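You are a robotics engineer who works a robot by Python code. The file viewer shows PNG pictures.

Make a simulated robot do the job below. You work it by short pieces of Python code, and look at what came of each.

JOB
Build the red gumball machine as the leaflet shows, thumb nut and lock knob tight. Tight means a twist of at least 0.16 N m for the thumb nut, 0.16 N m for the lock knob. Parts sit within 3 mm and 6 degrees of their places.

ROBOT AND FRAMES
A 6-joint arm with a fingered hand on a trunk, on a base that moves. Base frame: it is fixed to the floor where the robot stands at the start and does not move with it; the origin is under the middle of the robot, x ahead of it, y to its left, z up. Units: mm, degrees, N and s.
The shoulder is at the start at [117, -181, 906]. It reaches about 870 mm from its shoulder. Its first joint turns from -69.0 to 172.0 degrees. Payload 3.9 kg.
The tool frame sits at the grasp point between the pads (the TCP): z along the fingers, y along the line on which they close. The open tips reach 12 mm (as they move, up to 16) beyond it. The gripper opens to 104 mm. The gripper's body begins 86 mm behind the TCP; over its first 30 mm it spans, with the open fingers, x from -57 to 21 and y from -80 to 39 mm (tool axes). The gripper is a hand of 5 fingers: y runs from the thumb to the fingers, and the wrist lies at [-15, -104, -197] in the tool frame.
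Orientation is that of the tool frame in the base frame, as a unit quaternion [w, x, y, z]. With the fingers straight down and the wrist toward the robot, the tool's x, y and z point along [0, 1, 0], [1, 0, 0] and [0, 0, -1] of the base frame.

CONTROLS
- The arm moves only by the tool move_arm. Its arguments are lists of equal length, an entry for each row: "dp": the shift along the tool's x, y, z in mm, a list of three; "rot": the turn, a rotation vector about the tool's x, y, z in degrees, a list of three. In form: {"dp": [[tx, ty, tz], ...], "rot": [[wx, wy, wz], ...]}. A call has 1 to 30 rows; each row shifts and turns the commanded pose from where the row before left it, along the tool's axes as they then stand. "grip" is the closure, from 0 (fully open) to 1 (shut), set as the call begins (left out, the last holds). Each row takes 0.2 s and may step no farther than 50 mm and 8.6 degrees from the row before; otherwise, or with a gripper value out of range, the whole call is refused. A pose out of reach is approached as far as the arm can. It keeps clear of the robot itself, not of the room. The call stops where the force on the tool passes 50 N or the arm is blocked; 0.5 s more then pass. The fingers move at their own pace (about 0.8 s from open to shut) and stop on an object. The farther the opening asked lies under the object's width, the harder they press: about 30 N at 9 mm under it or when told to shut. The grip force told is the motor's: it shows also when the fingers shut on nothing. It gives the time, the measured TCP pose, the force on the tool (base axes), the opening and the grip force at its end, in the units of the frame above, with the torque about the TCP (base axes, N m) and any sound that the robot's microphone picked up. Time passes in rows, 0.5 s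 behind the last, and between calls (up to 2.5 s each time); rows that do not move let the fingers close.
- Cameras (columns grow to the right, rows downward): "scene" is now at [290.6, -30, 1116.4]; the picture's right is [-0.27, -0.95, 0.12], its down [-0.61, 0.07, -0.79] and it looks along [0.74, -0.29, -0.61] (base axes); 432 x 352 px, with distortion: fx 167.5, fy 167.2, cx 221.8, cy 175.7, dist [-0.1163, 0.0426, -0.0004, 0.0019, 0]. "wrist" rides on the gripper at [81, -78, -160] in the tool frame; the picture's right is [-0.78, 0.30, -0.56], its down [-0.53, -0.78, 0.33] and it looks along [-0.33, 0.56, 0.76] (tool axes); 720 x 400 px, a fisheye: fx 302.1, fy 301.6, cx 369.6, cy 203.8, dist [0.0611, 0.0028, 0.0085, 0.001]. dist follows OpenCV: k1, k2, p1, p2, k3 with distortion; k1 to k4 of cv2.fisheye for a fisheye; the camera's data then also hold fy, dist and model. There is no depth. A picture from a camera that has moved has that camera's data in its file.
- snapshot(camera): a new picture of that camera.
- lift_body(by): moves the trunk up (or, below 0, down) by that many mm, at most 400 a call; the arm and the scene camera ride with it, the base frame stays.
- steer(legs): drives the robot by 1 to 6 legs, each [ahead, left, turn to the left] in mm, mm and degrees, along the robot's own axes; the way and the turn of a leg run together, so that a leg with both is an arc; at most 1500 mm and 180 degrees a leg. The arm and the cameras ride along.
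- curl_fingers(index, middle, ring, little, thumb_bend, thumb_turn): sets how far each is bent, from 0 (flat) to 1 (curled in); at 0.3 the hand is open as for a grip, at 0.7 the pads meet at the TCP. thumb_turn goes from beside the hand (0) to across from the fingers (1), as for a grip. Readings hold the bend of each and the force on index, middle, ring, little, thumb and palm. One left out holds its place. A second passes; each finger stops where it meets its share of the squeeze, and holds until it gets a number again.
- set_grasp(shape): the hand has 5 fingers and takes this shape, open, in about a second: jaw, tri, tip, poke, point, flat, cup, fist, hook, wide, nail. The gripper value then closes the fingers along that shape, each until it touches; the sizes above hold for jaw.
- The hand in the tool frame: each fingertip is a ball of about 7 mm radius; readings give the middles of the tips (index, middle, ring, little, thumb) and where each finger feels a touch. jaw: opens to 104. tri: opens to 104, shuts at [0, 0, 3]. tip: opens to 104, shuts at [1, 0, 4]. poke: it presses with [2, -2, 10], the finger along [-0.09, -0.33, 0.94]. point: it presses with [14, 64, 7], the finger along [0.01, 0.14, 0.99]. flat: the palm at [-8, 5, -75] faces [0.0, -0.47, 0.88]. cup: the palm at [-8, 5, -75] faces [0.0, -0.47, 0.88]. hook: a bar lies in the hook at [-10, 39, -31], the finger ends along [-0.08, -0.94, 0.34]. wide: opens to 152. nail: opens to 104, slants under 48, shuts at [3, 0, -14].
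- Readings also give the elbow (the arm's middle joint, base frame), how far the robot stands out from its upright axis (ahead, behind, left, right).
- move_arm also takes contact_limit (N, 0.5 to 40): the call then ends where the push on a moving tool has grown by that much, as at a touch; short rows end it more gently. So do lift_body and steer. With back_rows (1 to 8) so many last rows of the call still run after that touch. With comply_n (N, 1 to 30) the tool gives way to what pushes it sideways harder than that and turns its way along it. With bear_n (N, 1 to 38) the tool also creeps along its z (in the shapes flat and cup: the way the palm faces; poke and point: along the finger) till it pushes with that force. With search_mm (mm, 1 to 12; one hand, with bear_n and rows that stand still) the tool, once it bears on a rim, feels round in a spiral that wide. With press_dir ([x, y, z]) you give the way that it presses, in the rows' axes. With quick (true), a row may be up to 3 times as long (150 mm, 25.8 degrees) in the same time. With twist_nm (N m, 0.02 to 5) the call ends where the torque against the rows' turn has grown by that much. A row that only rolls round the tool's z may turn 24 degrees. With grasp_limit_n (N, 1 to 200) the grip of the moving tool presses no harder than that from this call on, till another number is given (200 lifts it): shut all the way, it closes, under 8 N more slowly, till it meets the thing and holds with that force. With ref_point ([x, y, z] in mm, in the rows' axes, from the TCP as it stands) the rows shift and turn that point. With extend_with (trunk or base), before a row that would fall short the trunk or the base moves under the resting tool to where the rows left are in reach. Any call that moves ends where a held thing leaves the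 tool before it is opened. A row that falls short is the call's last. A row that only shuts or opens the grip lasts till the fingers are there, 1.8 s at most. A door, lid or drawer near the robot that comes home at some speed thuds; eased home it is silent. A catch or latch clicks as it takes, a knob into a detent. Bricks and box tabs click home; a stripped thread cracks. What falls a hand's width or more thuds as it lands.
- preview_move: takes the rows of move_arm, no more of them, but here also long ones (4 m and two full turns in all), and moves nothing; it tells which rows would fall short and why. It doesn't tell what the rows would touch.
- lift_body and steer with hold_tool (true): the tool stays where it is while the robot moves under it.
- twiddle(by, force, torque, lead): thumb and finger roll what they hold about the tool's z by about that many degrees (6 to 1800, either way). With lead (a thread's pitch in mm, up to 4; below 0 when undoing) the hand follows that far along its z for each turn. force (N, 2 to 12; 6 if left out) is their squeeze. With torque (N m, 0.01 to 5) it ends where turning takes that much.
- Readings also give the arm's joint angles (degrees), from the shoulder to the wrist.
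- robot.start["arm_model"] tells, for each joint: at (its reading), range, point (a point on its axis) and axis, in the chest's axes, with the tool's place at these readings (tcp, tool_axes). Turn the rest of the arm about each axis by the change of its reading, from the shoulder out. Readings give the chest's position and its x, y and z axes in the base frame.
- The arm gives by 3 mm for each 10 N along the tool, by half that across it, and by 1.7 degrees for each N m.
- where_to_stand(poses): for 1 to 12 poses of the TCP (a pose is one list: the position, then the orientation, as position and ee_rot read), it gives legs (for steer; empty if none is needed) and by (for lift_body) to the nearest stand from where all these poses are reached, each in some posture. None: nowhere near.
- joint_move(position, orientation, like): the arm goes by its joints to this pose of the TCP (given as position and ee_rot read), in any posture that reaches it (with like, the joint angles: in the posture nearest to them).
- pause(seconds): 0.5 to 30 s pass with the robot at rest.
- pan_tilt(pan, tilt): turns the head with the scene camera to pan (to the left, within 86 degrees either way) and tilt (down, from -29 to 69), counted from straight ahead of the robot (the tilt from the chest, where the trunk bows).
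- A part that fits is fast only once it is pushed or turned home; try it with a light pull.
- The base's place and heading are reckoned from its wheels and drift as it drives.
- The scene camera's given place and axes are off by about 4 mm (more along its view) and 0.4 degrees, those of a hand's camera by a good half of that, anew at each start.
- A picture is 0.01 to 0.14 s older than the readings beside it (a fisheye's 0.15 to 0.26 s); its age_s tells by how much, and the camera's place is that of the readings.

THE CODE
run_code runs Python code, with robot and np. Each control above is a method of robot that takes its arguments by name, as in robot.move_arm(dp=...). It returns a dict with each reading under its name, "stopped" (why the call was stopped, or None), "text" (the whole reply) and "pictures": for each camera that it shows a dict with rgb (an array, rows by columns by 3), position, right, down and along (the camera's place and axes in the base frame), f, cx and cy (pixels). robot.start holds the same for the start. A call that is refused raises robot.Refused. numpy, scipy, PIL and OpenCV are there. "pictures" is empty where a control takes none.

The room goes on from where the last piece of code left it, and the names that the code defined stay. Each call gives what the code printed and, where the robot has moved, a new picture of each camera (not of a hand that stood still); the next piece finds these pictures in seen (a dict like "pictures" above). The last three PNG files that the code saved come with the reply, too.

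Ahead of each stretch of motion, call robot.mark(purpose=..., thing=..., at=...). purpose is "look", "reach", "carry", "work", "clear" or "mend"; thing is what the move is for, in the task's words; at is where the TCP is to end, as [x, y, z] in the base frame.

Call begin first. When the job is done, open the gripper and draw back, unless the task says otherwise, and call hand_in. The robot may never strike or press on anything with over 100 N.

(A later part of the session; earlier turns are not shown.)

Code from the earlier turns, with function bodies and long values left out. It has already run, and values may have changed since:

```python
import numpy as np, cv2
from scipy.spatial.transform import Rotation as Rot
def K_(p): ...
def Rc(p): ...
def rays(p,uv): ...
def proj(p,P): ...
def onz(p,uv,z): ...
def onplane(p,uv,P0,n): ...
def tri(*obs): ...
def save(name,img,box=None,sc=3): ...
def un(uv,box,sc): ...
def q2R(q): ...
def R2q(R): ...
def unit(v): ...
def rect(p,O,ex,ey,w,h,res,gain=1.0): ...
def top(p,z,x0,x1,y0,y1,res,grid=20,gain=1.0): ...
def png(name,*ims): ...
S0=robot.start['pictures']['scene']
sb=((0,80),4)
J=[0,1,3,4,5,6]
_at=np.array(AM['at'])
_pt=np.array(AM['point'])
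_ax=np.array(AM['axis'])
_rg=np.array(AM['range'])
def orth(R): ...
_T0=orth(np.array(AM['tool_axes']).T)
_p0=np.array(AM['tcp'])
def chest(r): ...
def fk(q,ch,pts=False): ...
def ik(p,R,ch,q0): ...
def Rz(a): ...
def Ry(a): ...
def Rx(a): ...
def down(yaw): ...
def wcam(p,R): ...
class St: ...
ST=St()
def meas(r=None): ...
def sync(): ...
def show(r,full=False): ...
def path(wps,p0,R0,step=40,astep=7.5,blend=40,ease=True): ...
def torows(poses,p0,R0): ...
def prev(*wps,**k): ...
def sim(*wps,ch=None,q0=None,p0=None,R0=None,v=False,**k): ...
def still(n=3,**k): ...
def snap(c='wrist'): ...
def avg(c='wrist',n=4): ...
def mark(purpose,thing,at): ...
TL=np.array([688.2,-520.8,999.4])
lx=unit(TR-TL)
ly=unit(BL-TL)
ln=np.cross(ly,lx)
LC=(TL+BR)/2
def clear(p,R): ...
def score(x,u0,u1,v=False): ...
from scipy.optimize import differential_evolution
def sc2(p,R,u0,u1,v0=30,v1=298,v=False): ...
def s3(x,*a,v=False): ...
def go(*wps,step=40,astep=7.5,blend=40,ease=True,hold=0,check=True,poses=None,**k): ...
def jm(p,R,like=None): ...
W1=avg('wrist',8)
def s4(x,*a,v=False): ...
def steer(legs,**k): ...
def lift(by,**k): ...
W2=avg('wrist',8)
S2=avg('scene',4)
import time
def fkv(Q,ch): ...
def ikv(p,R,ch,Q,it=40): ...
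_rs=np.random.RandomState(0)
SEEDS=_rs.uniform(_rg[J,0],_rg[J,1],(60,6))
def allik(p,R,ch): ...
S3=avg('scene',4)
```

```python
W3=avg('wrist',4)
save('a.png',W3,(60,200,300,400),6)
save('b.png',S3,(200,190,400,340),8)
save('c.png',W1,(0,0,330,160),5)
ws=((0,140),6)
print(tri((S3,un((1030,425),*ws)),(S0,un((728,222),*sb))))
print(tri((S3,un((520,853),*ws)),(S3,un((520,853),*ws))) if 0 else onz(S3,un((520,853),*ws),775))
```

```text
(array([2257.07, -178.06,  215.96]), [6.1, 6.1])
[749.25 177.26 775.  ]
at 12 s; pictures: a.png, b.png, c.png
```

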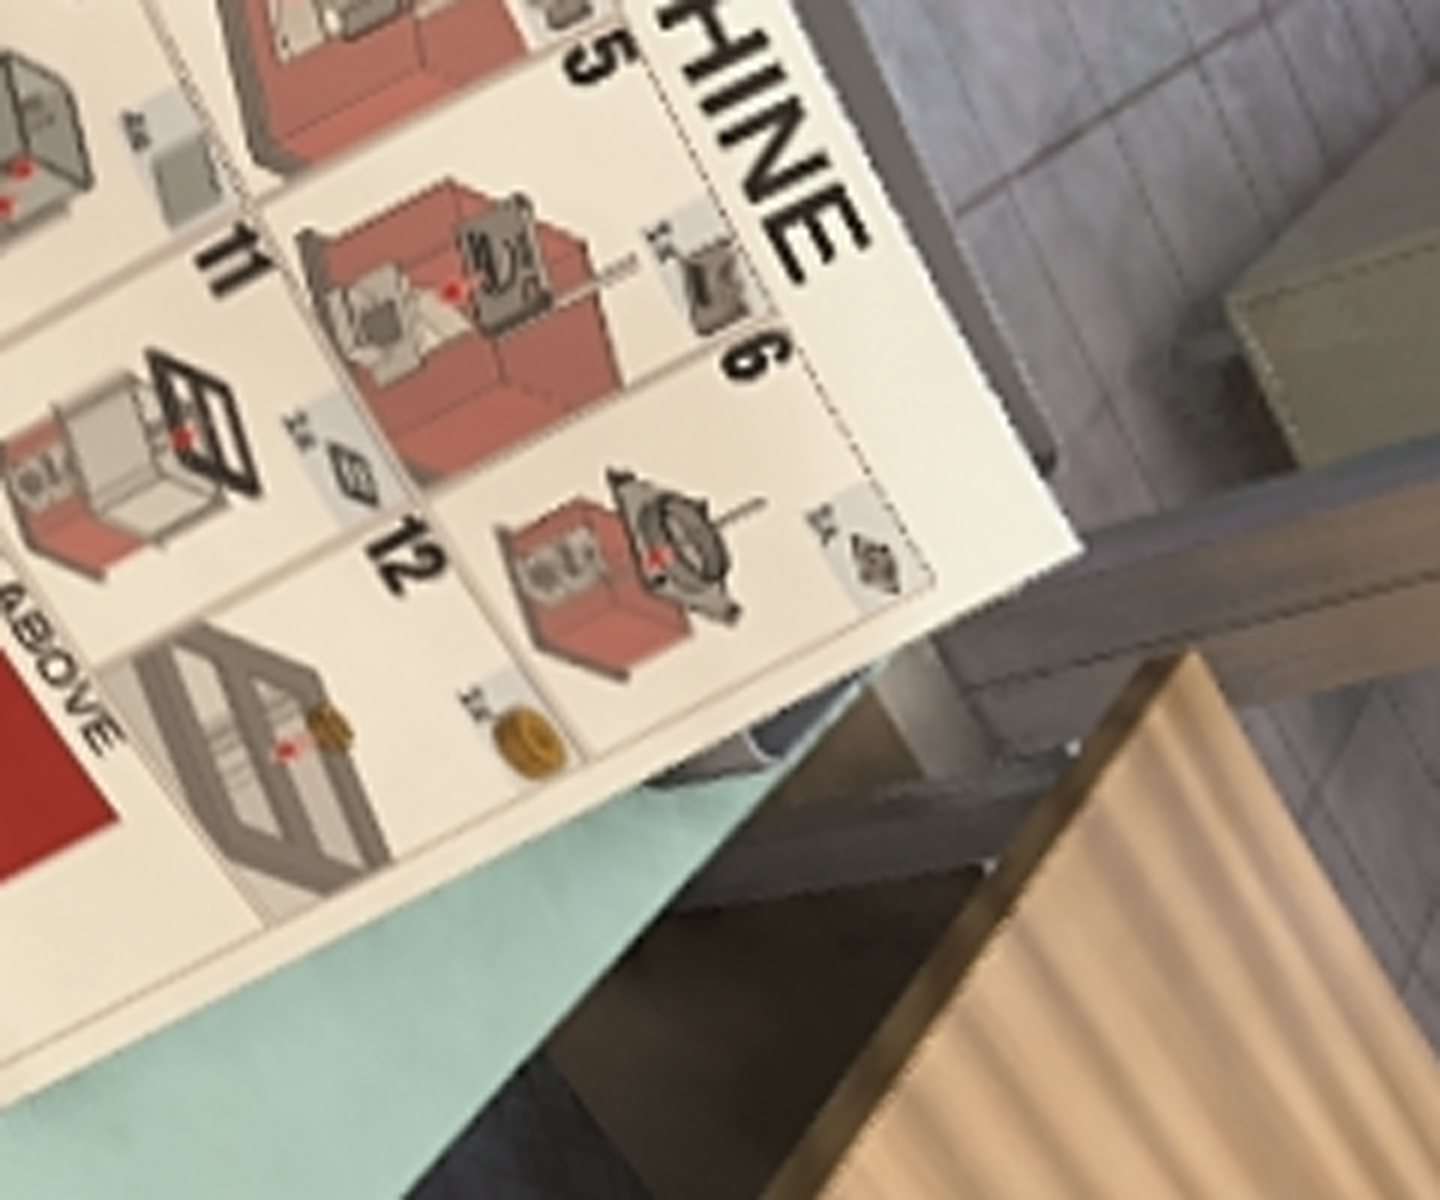

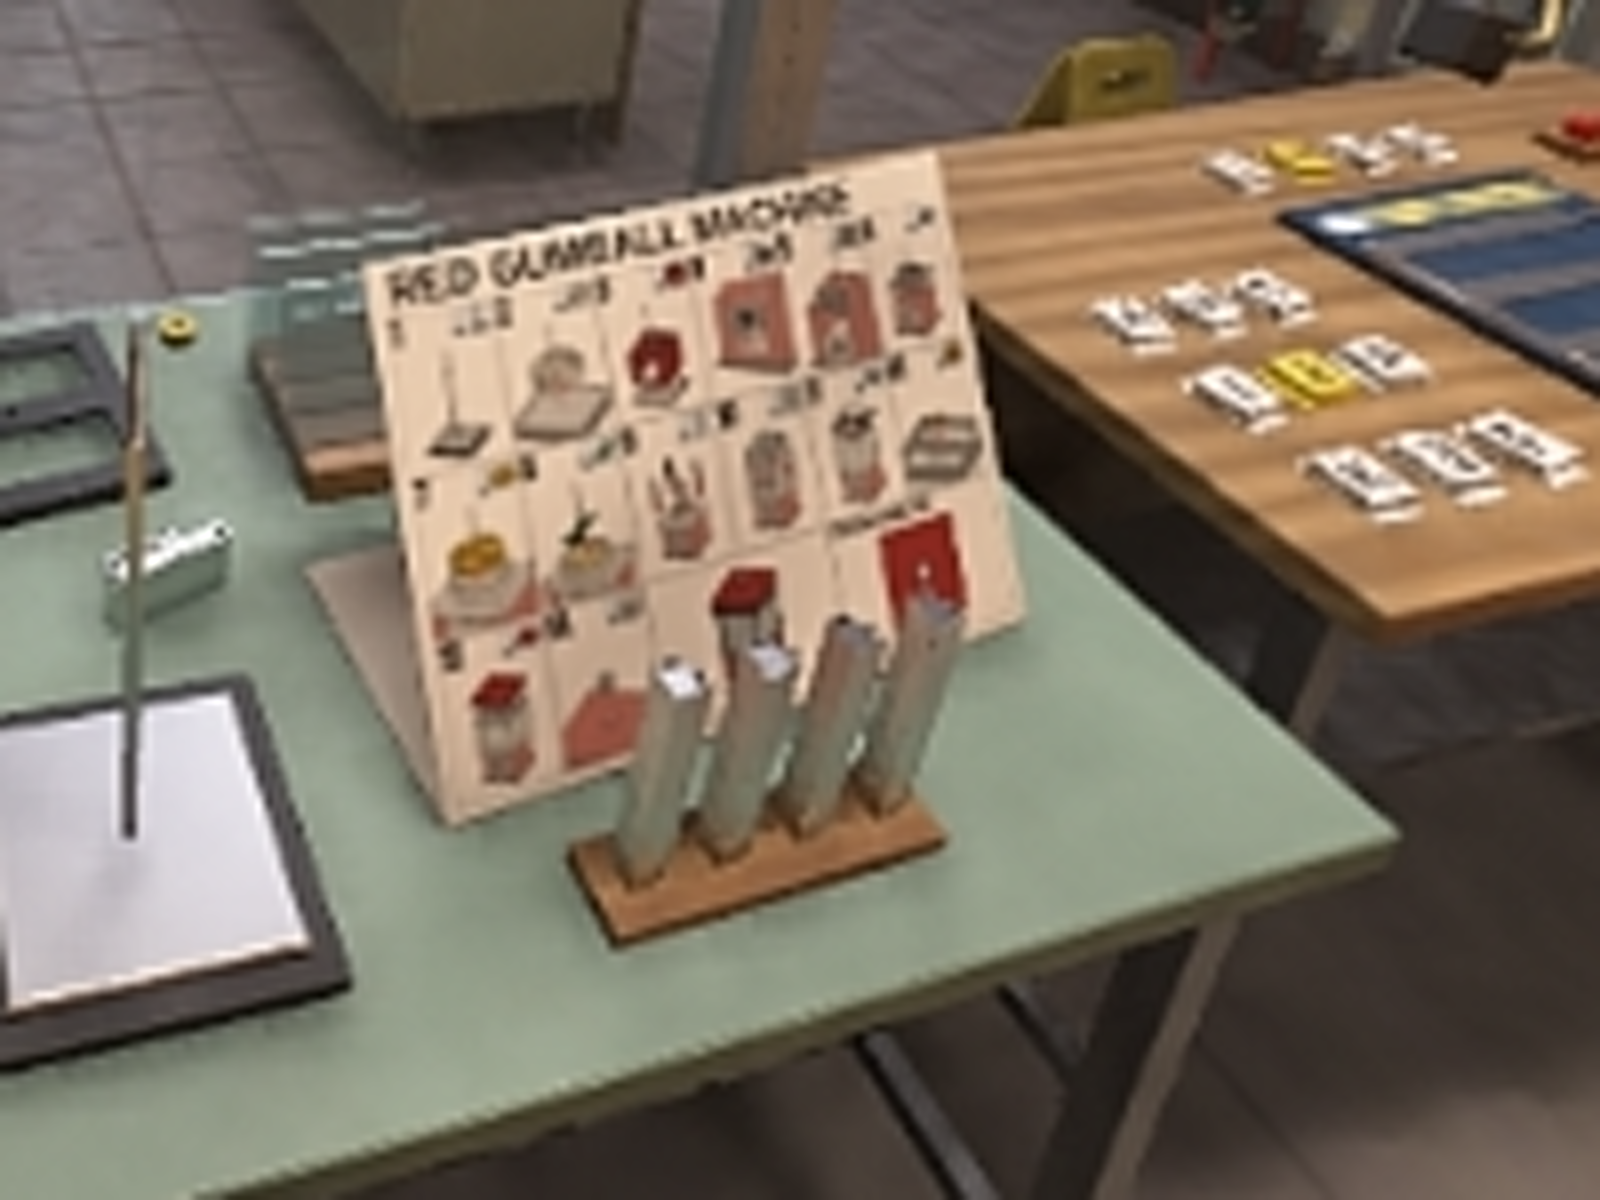

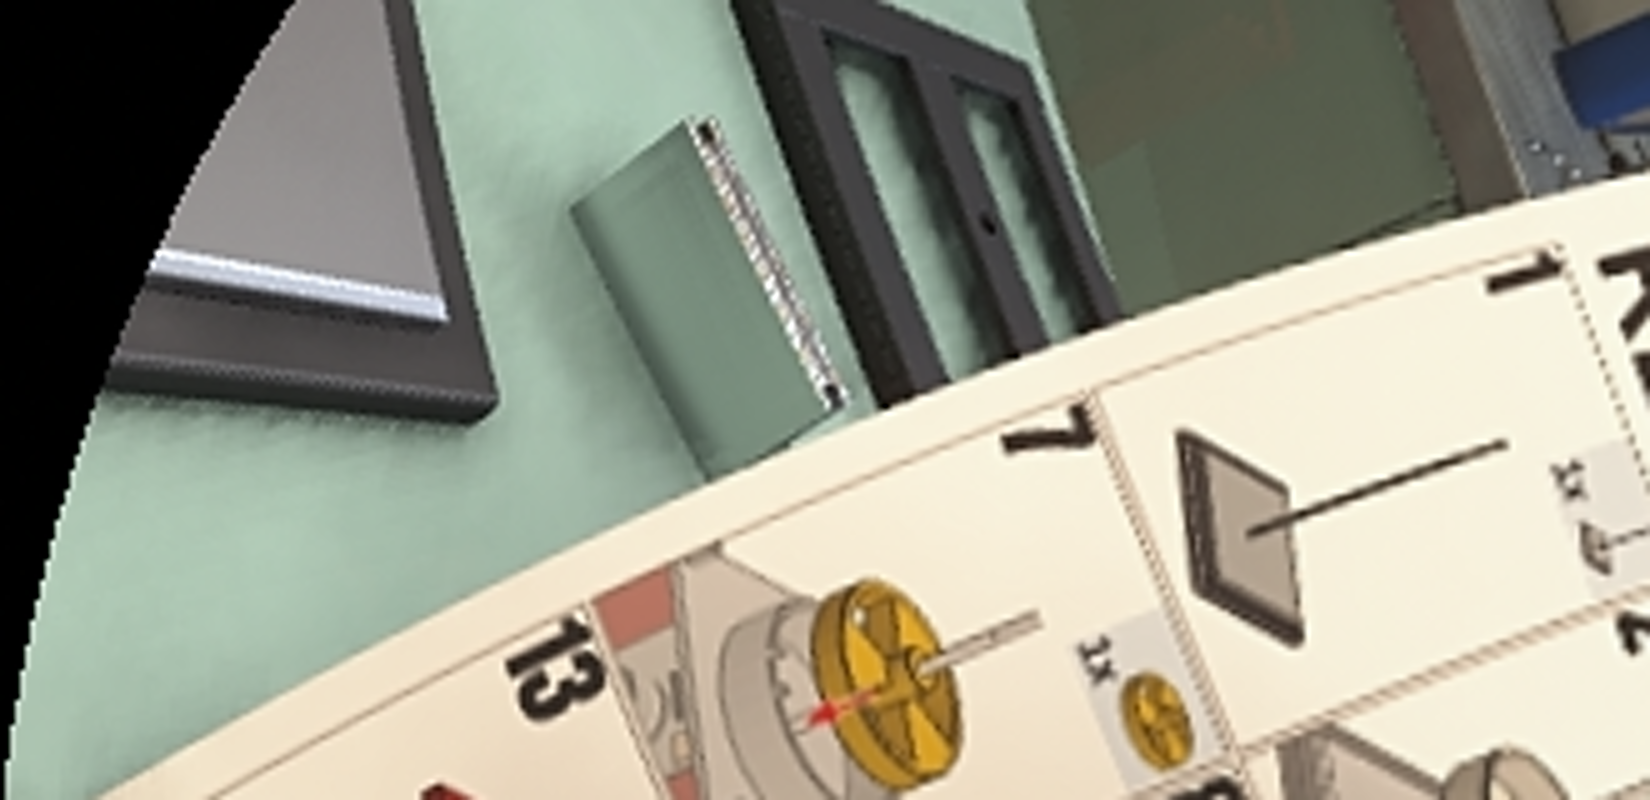

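```python
print('behind leaflet',onz(W3,un([(760,740),(650,780),(770,765)],(60,200),6),745))
lib5=r'''
TRK={0:(81.0,923.9,24.57),230:(-5.6,1178.0,4.81)}
def trunk(h):
    hs=sorted(TRK); V=np.array([TRK[k] for k in hs])
    if h<hs[0]: return V[0]+(V[1]-V[0])*(h-hs[0])/(hs[1]-hs[0])
    if h>hs[-1]:
        v=V[-1].copy(); d=h-hs[-1]; t=max(0,v[2]-0.086*d); return np.array([v[0]-4.4*(v[2]-t),v[1]+d,t])
    return np.array([np.interp(h,hs,V[:,k]) for k in range(3)])
def chs(bx,by,hd,h):
    v=trunk(h); return np.array([bx,by,0])+Rz(hd)@np.array([v[0],0,v[1]]),Rz(hd)@Ry(v[2])
def curh(): return 407-ST.r['trunk travel left (down, up)'][1]
def handsph(w=104,shape='jaw'):
    S=[(-14,-105,-197,50),(-14,-85,-170,45),(-14,-65,-143,40),(81,-78,-160,22),(50,-78,-160,22)]
    for x in(-40,-17,6):
        S+=[(x,-40,-112,20),(x,-15,-98,18),(x,8,-85,17),(x,24,-72,16)]
    S+=[(4,-40,-88,20)]
    a=w/2+7; f=w/104
    for i,(x,z) in enumerate([(6,3),(-11,4),(-28,0),(-43,-15)]):
        act=i<{'jaw':4,'wide':4,'tri':2,'tip':1,'nail':1}[shape]
        if act:
            pip=np.array([x+1,28+27*f,-24-8*f+z-3]); tip=np.array([x,a,z])
        else:
            pip=np.array([x,3,-22+min(z,0)]); tip=np.array([x,-25,-45])
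        m=np.array([x+2,26,-68])
        S+=[tuple((m+pip)/2)+(10,),tuple(pip)+(10,),tuple((pip+tip)/2)+(8,),tuple(tip)+(7,)]
    b=np.array([4,-40,-85]); k=np.array([2,-32-22*f,-38]); t=np.array([0,-a,2])
    S+=[tuple((b+k)/2)+(15,),tuple(k)+(12,),tuple((k+t)/2)+(9,),tuple(t)+(7,)]
    return np.array(S,float)
def box(c,size,yaw=0,R=None): return ('b',np.array(c,float),np.array(size,float)/2,Rz(yaw) if R is None else R)
def cyl(x,y,r,z0,z1): return ('c',np.array([x,y,(z0+z1)/2]),r,(z1-z0)/2)
def sdf(o,P):
    if o[0]=='b':
        d=np.abs((P-o[1])@o[3])-o[2]
    else:
        q=P-o[1]; d=np.stack([np.hypot(q[:,0],q[:,1])-o[2],np.abs(q[:,2])-o[3]],1)
    return np.linalg.norm(np.maximum(d,0),axis=1)+np.minimum(d.max(1),0)
def armsph(q6,ch):
    p,R,P,A=fkv(q6,ch); P=P[0]; S=[]
    for a,b,r0,r1,n in[(P[1],P[2],60,55,5),(P[2],P[3],55,50,2),(P[3],P[4],50,45,5)]:
        for t in np.linspace(0,1,n+1)[1:]: S.append(tuple(a+(b-a)*t)+(r0+(r1-r0)*t,))
    return np.array(S)
def clearance(q6,ch,hs,skip=(),obs=None):
    p,R,_,_=fkv(q6,ch); S=np.r_[np.c_[hs[:,:3]@R[0].T+p[0],hs[:,3]],armsph(q6,ch)]
    out={}
    for k,o in (obs or OBS).items():
        if k in skip: continue
        d=sdf(o,S[:,:3])-S[:,3]; out[k]=(float(d.min()),int(d.argmin()))
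    return out
QN=np.array([20,20,100,20,-70,0.])
def ikA(p,R,ch,seed=None):
    S=np.array([QN,QN+[0,0,0,40,0,-90],QN+[0,0,0,-50,0,90],QN+[40,0,-40,0,0,0],QN+[-30,20,0,40,20,0]]) if seed is None else np.atleast_2d(seed)
    Q,e,s=ikv(np.array(p,float),R,ch,S,50); k=np.argmin(e+50*(Q[:,1]>85)+50*(Q[:,4]>0)); return Q[k],e[k],s[k]
def q6(r=None): return np.array((r or ST.r)['joint angles'])[J]
def q7(q):
    o=np.zeros(7); o[J]=q; return o
def margin(q): return float(np.minimum(q-_rg[J,0],_rg[J,1]-q).min())
def chk(wps,ch=None,q=None,p0=None,R0=None,hs=None,skip=(),v=True,**k):
    """follow a path in the model; tells reach error, conditioning, joint margin, clearances"""
    ch=ch or chest(ST.r); hs=handsph() if hs is None else hs
    if p0 is None: p0,R0=ST.p,ST.R; q=q6() if q is None else q
    if q is None: q=ikA(p0,R0,ch)[0]
    E=[];Sv=[];M=[];C={};dq=0
    for p,R in [(np.array(p0,float),R0)]+(path(wps,p0,R0,**k) if wps else []):
        Q,e,s=ikv(p,R,ch,q,20); dq=max(dq,np.abs(Q[0]-q).max()); q=Q[0]; E.append(e[0]); Sv.append(s[0]); M.append(margin(q))
        for n,c in clearance(q,ch,hs,skip).items():
            if n not in C or c[0]<C[n][0]: C[n]=c
    near={n:(round(c[0]),c[1]) for n,c in sorted(C.items(),key=lambda t:t[1][0])[:4]}
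    if v: print('err %.1f sv %.0f margin %.0f dq %.0f'%(max(E),min(Sv),min(M),dq),'q',q.round(),near)
    return dict(q=q,err=max(E),sv=min(Sv),m=min(M),C=C,cl=min(c[0] for c in C.values()))
'''
open('lib5.py','w').write(lib5); exec(lib5)
OBS={'table':box([720,-370,715],[600,1280,50],-3.3),'rod':cyl(570,-356,4,740,1081),'body':box([562,118,800],[160,160,120],0),
'leaflet':box(LC,[440,302,6],R=np.stack([lx,ly,-ln],1)),'posts':box([474,-668,816],[24,180,152],-3),'coin':box([735,38,768],[40,80,56],20),'lid':box([900,85,760],[195,195,40],-3),
'deck':box([722,-125,760],[180,180,40],-6),'wheel':cyl(518,-166,54,740,775),'panes':box([860,-610,815],[170,150,150],-3),'chute':box([735,-420,765],[40,80,50],20)}
ch=chest(ST.r)
for st in [(125,105,25,230),(125,105,15,230),(150,150,20,230)]:
    c=chs(*st); print(st)
    for yaw in(-90,-60,-30,60,90):
        p=np.array([749,177,760])-54*Rz(yaw)[:,0]
        print(' yaw',yaw,end=' '); chk([(p,down(yaw))],c,p0=p+[0,0,250],R0=down(yaw),hs=handsph(30))
for st in [(125,105,-30,230),(125,105,-30,330),(125,105,-40,330),(50,-50,-15,330),(0,-190,0,330)]:
    c=chs(*st); print(st)
    for yaw in(-90,-60,-30,0,30,60):
        p=np.array([570,-356,775])-54*Rz(yaw)[:,0]
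        print(' yaw',yaw,end=' '); chk([(p,down(yaw))],c,p0=p+[0,0,345],R0=down(yaw),hs=handsph(3))
```

```text
behind leaflet [[  810.71 -1031.81   745.  ]
 [  761.6  -1011.03   745.  ]
 [  808.1  -1040.83   745.  ]]
(125, 105, 25, 230)
 yaw -90 err 337.9 sv 4 margin 0 dq 12 q [ 87. -16.   2. -25. -94. 136.] {'body': (48, 31), 'lid': (63, 21), 'table': (65, 25), 'coin': (107, 23)}
 yaw -60 err 18.4 sv 68 margin 0 dq 5 q [ 46. -19.  45. -51. -94.  98.] {'table': (9, 25), 'body': (21, 44), 'lid': (53, 19), 'coin': (87, 31)}
 yaw -30 err 12.7 sv 101 margin 0 dq 4 q [ 30. -20.  73. -51. -81.  61.] {'body': (-7, 5), 'table': (9, 25), 'lid': (61, 19), 'coin': (63, 31)}
 yaw 60 err 4.6 sv 73 margin 0 dq 5 q [ 25.  11.  93.  31. -83. -31.] {'body': (1, 44), 'table': (9, 25), 'coin': (16, 35), 'lid': (25, 32)}
 yaw 90 err 17.5 sv 82 margin 0 dq 4 q [ 39.  15.  72.  47. -92. -64.] {'coin': (-4, 35), 'lid': (6, 33), 'table': (9, 25), 'body': (31, 44)}
(125, 105, 15, 230)
 yaw -90 err 70.8 sv 2 margin 0 dq 9 q [  49.  -23.   27.  -49. -112.  121.] {'body': (-49, 31), 'table': (-26, 37), 'coin': (42, 19), 'lid': (79, 3)}
 yaw -60 err 97.3 sv 42 margin 0 dq 7 q [ 53. -23.  29. -54. -88. 103.] {'table': (6, 37), 'body': (24, 5), 'lid': (33, 19), 'coin': (34, 27)}
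 yaw -30 err 128.1 sv 90 margin 0 dq 4 q [ 32. -23.  64. -58. -75.  60.] {'body': (-3, 2), 'coin': (0, 33), 'table': (4, 37), 'lid': (38, 19)}
 yaw 60 err 7.4 sv 88 margin 0 dq 5 q [ 33.  -3.  83.  22. -84. -41.] {'body': (-4, 44), 'table': (9, 25), 'coin': (16, 35), 'lid': (25, 32)}
 yaw 90 err 19.6 sv 66 margin 0 dq 5 q [ 49.   2.  58.  37. -92. -72.] {'coin': (-4, 35), 'lid': (6, 33), 'table': (9, 25), 'body': (41, 44)}
(150, 150, 20, 230)
 yaw -90 err 74.8 sv 11 margin 0 dq 10 q [ 66. -19.  10. -37. -97. 132.] {'table': (9, 25), 'lid': (43, 19), 'body': (52, 8), 'coin': (103, 23)}
 yaw -60 err 37.9 sv 83 margin 0 dq 4 q [ 38. -23.  57. -56. -93.  90.] {'table': (9, 25), 'body': (20, 44), 'lid': (53, 19), 'coin': (85, 31)}
 yaw -30 err 58.6 sv 100 margin 0 dq 5 q [ 24. -23.  81. -53. -78.  54.] {'body': (-6, 5), 'table': (9, 25), 'coin': (52, 31), 'lid': (57, 19)}
 yaw 60 err 19.0 sv 69 margin 0 dq 5 q [ 23.  10.  98.  33. -86. -34.] {'body': (-12, 44), 'table': (9, 25), 'coin': (16, 35), 'lid': (25, 32)}
 yaw 90 err 33.2 sv 88 margin 0 dq 4 q [ 37.  14.  78.  48. -96. -65.] {'coin': (-4, 35), 'lid': (6, 33), 'table': (9, 25), 'body': (19, 44)}
(125, 105, -30, 230)
 yaw -90 err 23.9 sv 92 margin 0 dq 6 q [ 37. -22.  64. -53. -84.  69.] {'rod': (-8, 16), 'table': (24, 25), 'wheel': (61, 35), 'deck': (76, 35)}
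 yaw -60 err 11.7 sv 98 margin 0 dq 6 q [ 26. -19.  85. -38. -75.  32.] {'rod': (11, 16), 'table': (24, 25), 'wheel': (59, 35), 'deck': (113, 35)}
 yaw -30 err 51.2 sv 82 margin 0 dq 6 q [ 24.  -9.  95.  -8. -77.  -1.] {'rod': (9, 19), 'table': (24, 25), 'wheel': (88, 35), 'leaflet': (137, 31)}
 yaw 0 err 60.0 sv 78 margin 0 dq 6 q [ 28.   5.  93.  23. -83. -27.] {'rod': (6, 19), 'table': (24, 25), 'leaflet': (116, 31), 'wheel': (123, 20)}
 yaw 30 err 52.2 sv 86 margin 0 dq 5 q [ 40.  12.  74.  43. -91. -57.] {'rod': (5, 19), 'table': (24, 25), 'leaflet': (98, 7), 'posts': (105, 1)}
 yaw 60 err 55.9 sv 13 margin 0 dq 13 q [ 68.  10.  24.  41. -93. -99.] {'rod': (8, 16), 'table': (25, 25), 'leaflet': (65, 5), 'posts': (65, 0)}
(125, 105, -30, 330)
 yaw -90 err 7.0 sv 56 margin 0 dq 8 q [ 37. -17.  36. -53. -69.  87.] {'rod': (7, 19), 'table': (24, 25), 'wheel': (61, 35), 'deck': (76, 35)}
 yaw -60 err 0.0 sv 81 margin 2 dq 6 q [ 23. -15.  63. -38. -58.  45.] {'rod': (11, 16), 'table': (24, 25), 'wheel': (59, 35), 'deck': (113, 35)}
 yaw -30 err 0.0 sv 89 margin 4 dq 7 q [ 20.  -7.  75.  -7. -57.   2.] {'rod': (11, 16), 'table': (24, 25), 'wheel': (88, 35), 'leaflet': (137, 31)}
 yaw 0 err 0.0 sv 85 margin 1 dq 6 q [ 25.   4.  71.  24. -65. -35.] {'rod': (11, 16), 'table': (24, 25), 'leaflet': (116, 31), 'wheel': (123, 20)}
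 yaw 30 err 0.0 sv 38 margin 0 dq 10 q [ 44.   9.  41.  42. -72. -74.] {'rod': (11, 16), 'table': (24, 25), 'leaflet': (98, 7), 'posts': (105, 1)}
 yaw 60 err 253.6 sv 4 margin 0 dq 21 q [  59.    8.   24.   37.  -85. -102.] {'table': (-8, 32), 'rod': (9, 12), 'wheel': (89, 12), 'posts': (93, 0)}
(125, 105, -40, 330)
 yaw -90 err 117.2 sv 13 margin 0 dq 13 q [ 50. -23.   9. -60. -60.  98.] {'rod': (-8, 16), 'table': (23, 25), 'wheel': (66, 35), 'deck': (87, 35)}
 yaw -60 err 94.6 sv 69 margin 0 dq 7 q [ 28. -22.  51. -45. -52.  44.] {'rod': (5, 16), 'table': (24, 25), 'wheel': (59, 35), 'deck': (113, 35)}
 yaw -30 err 0.0 sv 85 margin 1 dq 7 q [ 25. -16.  64. -12. -54.  -4.] {'rod': (11, 16), 'table': (24, 25), 'wheel': (88, 35), 'leaflet': (137, 31)}
 yaw 0 err 0.0 sv 82 margin 5 dq 7 q [ 33.  -6.  58.  19. -63. -42.] {'rod': (11, 16), 'table': (24, 25), 'leaflet': (116, 31), 'wheel': (123, 20)}
 yaw 30 err 121.8 sv 20 margin 2 dq 32 q [ 65.  -1.   4.  39. -58. -87.] {'rod': (11, 16), 'table': (48, 25), 'leaflet': (96, 33), 'posts': (120, 1)}
 yaw 60 err 247.8 sv 4 margin 0 dq 33 q [  38.   -2.   38.   27. -102.  -78.] {'table': (6, 30), 'rod': (7, 12), 'wheel': (86, 27), 'leaflet': (118, 33)}
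(50, -50, -15, 330)
 yaw -90 err 40.4 sv 43 margin 0 dq 9 q [ 41. -20.  28. -54. -77. 104.] {'rod': (-19, 16), 'table': (24, 25), 'wheel': (61, 35), 'deck': (76, 35)}
 yaw -60 err 55.1 sv 84 margin 0 dq 6 q [ 21. -20.  61. -51. -65.  64.] {'rod': (-3, 16), 'table': (24, 25), 'wheel': (59, 35), 'deck': (113, 35)}
 yaw -30 err 0.0 sv 85 margin 1 dq 6 q [ 14. -15.  79. -27. -58.  21.] {'rod': (11, 16), 'table': (24, 25), 'wheel': (88, 35), 'leaflet': (137, 31)}
 yaw 0 err 16.8 sv 74 margin 0 dq 7 q [ 15.  -4.  84.   6. -63. -16.] {'rod': (11, 16), 'table': (24, 25), 'leaflet': (116, 31), 'wheel': (123, 20)}
 yaw 30 err 15.1 sv 81 margin 0 dq 6 q [ 24.   6.  74.  33. -73. -49.] {'rod': (11, 16), 'table': (24, 25), 'leaflet': (98, 7), 'posts': (105, 1)}
 yaw 60 err 34.6 sv 31 margin 0 dq 11 q [ 46.   9.  37.  43. -80. -87.] {'rod': (9, 19), 'table': (24, 25), 'leaflet': (61, 5), 'posts': (62, 0)}
(0, -190, 0, 330)
 yaw -90 err 38.5 sv 1 margin 0 dq 29 q [ 80. -18.   2. -40. -52. 150.] {'rod': (-4, 23), 'table': (43, 25), 'wheel': (73, 35), 'deck': (85, 35)}
 yaw -60 err 59.0 sv 79 margin 0 dq 7 q [ 26. -21.  53. -56. -72.  81.] {'rod': (-10, 16), 'table': (24, 25), 'wheel': (59, 35), 'deck': (113, 35)}
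 yaw -30 err 36.5 sv 83 margin 0 dq 6 q [ 14. -18.  75. -41. -60.  41.] {'rod': (3, 16), 'table': (24, 25), 'wheel': (88, 35), 'leaflet': (137, 31)}
 yaw 0 err 7.2 sv 77 margin 0 dq 7 q [ 11.  -9.  86.  -9. -60.   1.] {'rod': (11, 16), 'table': (24, 25), 'leaflet': (116, 31), 'wheel': (123, 20)}
 yaw 30 err 26.2 sv 70 margin 0 dq 6 q [ 16.   3.  84.  22. -68. -32.] {'rod': (11, 16), 'table': (24, 25), 'leaflet': (98, 7), 'posts': (105, 1)}
 yaw 60 err 23.0 sv 78 margin 0 dq 7 q [ 30.   9.  65.  42. -79. -66.] {'rod': (11, 16), 'table': (24, 25), 'leaflet': (61, 5), 'posts': (62, 0)}
at 12 s; pictures: none, as the robot has not moved
```

```python
lib6=r'''
LEGS=np.array([[486,220],[417,-964]])
def edge_x(y): return 432+0.0577*y
def base_pen(bx,by,gap=230):
    return max(0,325-np.linalg.norm(LEGS-[bx,by],axis=1).min())+max(0,bx+gap-edge_x(by))
def ikm(P,Rs,ch,Q,it=25):
    return ikv(P,Rs,ch,Q,it)
def stand_cost(st,poses,hs=None,skip=(),v=False,ret=False):
    c=chs(*st); P=np.array([p for p,_ in poses],float); Rs=np.array([R for _,R in poses])
    yw=np.degrees(np.arctan2(Rs[:,1,1]+Rs[:,1,2],Rs[:,0,1]+Rs[:,0,2]))-st[2]; yw=(yw+180)%360-180
    Q=np.tile(QN,(len(P),1)); Q[:,5]=-0.9*yw; Q[:,3]=np.clip(0.5*yw,-45,45)
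    Q,e,s=ikv(P,Rs,c,Q,22)
    m=np.minimum(Q-_rg[J,0],_rg[J,1]-Q).min(1); cl=99
    for q in Q:
        S=armsph(q,c)
        for k,o in OBS.items():
            if k not in skip: cl=min(cl,(sdf(o,S[:,:3])-S[:,3]).min())
    cost=e.max()/2+max(0,55-s.min())/10+max(0,14-m.min())/3+max(0,35-cl)/8+10*(Q[:,1]>80).any()+10*(Q[:,4]>-8).any()
    if v: print('stand',np.round(st),'err %.1f sv %.0f margin %.0f armcl %.0f'%(e.max(),s.min(),m.min(),cl)); print(Q.round())
    return (cost,Q) if ret else cost
def cur(): return np.array(list(ST.r['robot x, y, heading'])+[curh()])
def find_stand(poses,ref=None,fix={},skip=(),w=(0.002,0.002,0.008,0.002),gap=230,seed=0,it=22):
    ref=cur() if ref is None else np.array(ref,float)
    B=[(-150,300),(-800,450),(-70,70),(-40,400)]; free=[i for i in range(4) if i not in fix]
    def full(x):
        s=np.zeros(4); s[free]=x
        for i,val in fix.items(): s[i]=val
        return s
    def f(x):
        s=full(x); return stand_cost(s,poses,skip=skip)+base_pen(s[0],s[1],gap)/5+np.linalg.norm((s-ref)*w)
    r=differential_evolution(f,[B[i] for i in free],maxiter=it,popsize=9,seed=seed,tol=1e-3,polish=False)
    s=full(r.x); stand_cost(s,poses,skip=skip,v=True); return s
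def leg_to(x,y,hd):
    """one arc leg that ends at this base pose"""
    bx,by,h0=ST.r['robot x, y, heading']; d=Rz(-h0)[:2,:2]@np.array([x-bx,y-by]); th=np.radians(hd-h0)
    if abs(th)>1e-4:
        V=np.array([[np.sin(th),-(1-np.cos(th))],[1-np.cos(th),np.sin(th)]])/th; d=np.linalg.solve(V,d)
    return [float(d[0]),float(d[1]),float(hd-h0)]
'''
open('lib6.py','w').write(lib6); exec(lib6)
t=time.time()
for yaw in (-60,-45,75):
    p=np.array([749,177,760])-54*Rz(yaw)[:,0]
    st=find_stand([(p,down(yaw)),(p+[0,0,170],down(yaw))],ref=[100,100,0,260]); print(time.time()-t)
for yaw in (-45,-20,0):
    p=np.array([570,-356,775])-54*Rz(yaw)[:,0]
    st=find_stand([(p,down(yaw)),(p+[0,0,345],down(yaw))],ref=[100,100,0,260]); print(time.time()-t)
```

```text
stand [118. 236.  26. 352.] err 0.0 sv 59 margin 14 armcl 83
[[  34.   -6.   38.  -43.  -76.  101.]
 [  34.   -7.   70.  -44. -101.   80.]]
19.744258403778076
stand [ 55. 144.  29. 264.] err 0.0 sv 66 margin 15 armcl 38
[[  43.   -7.   44.  -42.  -79.   85.]
 [  49.   -8.   64.  -42. -100.   68.]]
39.30747723579407
stand [111.  97.  14. 273.] err 0.0 sv 59 margin 15 armcl 59
[[  44.   -1.   51.   32.  -76.  -63.]
 [  49.   -1.   74.   31. -100.  -49.]]
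59.87224292755127
stand [ 22. 127. -23. 306.] err 0.0 sv 72 margin 15 armcl 99
[[  37.   -5.   48.  -23.  -53.   33.]
 [  60.   -7.   75.  -20. -100.   18.]]
76.95777726173401
stand [ 26. 155.  -7. 351.] err 0.0 sv 74 margin 15 armcl 99
[[  23.   20.   60.   17.  -48.    4.]
 [  42.   32.   95.   25. -100.   12.]]
93.83998155593872
stand [ 54. 162.  -9. 335.] err 0.0 sv 65 margin 17 armcl 99
[[ 24.  27.  62.  41. -54. -27.]
 [ 42.  42.  94.  48. -98.  -4.]]
110.37625026702881
at 12 s; pictures: none, as the robot has not moved
```

```python
hs=handsph(); qn=q6(); c0=cur()
tgt=np.array([100,180,27,230.])
for t in np.linspace(0,1,7):
    C=clearance(qn,chs(*(c0+(tgt-c0)*t)),hs); print(sorted([(round(v[0]),k) for k,v in C.items()])[:2])
c=chs(100,180,27,310)
print(fkv(qn,chs(*tgt))[0],fkv(qn,chs(*tgt))[2])
pp=np.array([700,235,960]); qa,e,s=ikA(pp,down(-55),c); print(qa,e,s)
for t in np.linspace(0,1,9):
    q=qn+(qa-qn)*t; C=clearance(q,c,hs); print(fkv(q,c)[0],sorted([(round(v[0]),k) for k,v in C.items()])[:2])
print(leg_to(100,180,27))
```

```text
[(239, 'leaflet'), (314, 'posts')]
[(203, 'leaflet'), (299, 'posts')]
[(174, 'leaflet'), (276, 'rod')]
[(168, 'leaflet'), (193, 'rod')]
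[(151, 'rod'), (192, 'leaflet')]
[(162, 'rod'), (273, 'leaflet')]
[(179, 'rod'), (344, 'leaflet')]
[[ 906.36 -175.58 1205.97]] [[[ 180.41   97.4  1173.35]
  [ 212.04   35.29 1173.51]
  [ 425.43 -199.71 1271.56]
  [ 517.09 -243.04 1276.65]
  [ 728.67 -263.31 1309.7 ]
  [ 774.78 -238.51 1292.86]]]
[  41.63  -13.42   69.73  -49.27 -105.51   74.15] 1.0035976787572563e-13 99.61689704875363
[[ 883.64 -187.15 1333.05]] [(266, 'rod'), (421, 'leaflet')]
[[ 882.97 -299.21 1242.45]] [(171, 'rod'), (307, 'leaflet')]
[[ 871.51 -354.   1127.88]] [(72, 'rod'), (212, 'leaflet')]
[[ 858.58 -345.22 1012.  ]] [(30, 'rod'), (178, 'leaflet')]
[[ 847.18 -278.51  917.4 ]] [(103, 'deck'), (114, 'rod')]
[[ 833.89 -168.15  861.03]] [(48, 'deck'), (88, 'table')]
[[810.88 -32.97 851.18]] [(30, 'coin'), (50, 'body')]
[[768.87 107.38 887.02]] [(77, 'body'), (96, 'coin')]
[[700. 235. 960.]] [(114, 'body'), (181, 'coin')]
[187.71262088594864, 340.4447357732961, 27.0]
at 12 s; pictures: none, as the robot has not moved
```

```python
mark('reach','tray',[906,-176,1206])
steer([leg_to(100,180,27)])
r=robot.pan_tilt(pan=-35,tilt=45); ST.r=r
S4=avg('scene',4)
save('a.png',S4,(100,60,400,290),6)
png('b.png',top(S4,768,600,900,-30,300,4,20))
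print(S4['position'])
```

```text
t 15.3 stop None | p [ 916.1 -168.4 1206.5] err [0. 0. 0.] rerr [0. 0. 0.] | F [-0.2, 0.2, -0.6] M [-0.01, -0.02, 0.0] | w 103.7 gf 0.0 [0.0, 0.0, 0.0, 0.0, 0.1, 0.1] | q [-22.4, 112.3, 0.0, 48.5, 14.2, 39.9, 67.9]
   base [104.8, 181.3, 27.4] chest [98.5, 175.4, 1178.4] out [618.0, 325.0, 284.0, 747.0]
[ 214.1  181.9 1382.4]
at 17 s; pictures: scene, wrist, a.png, b.png
```

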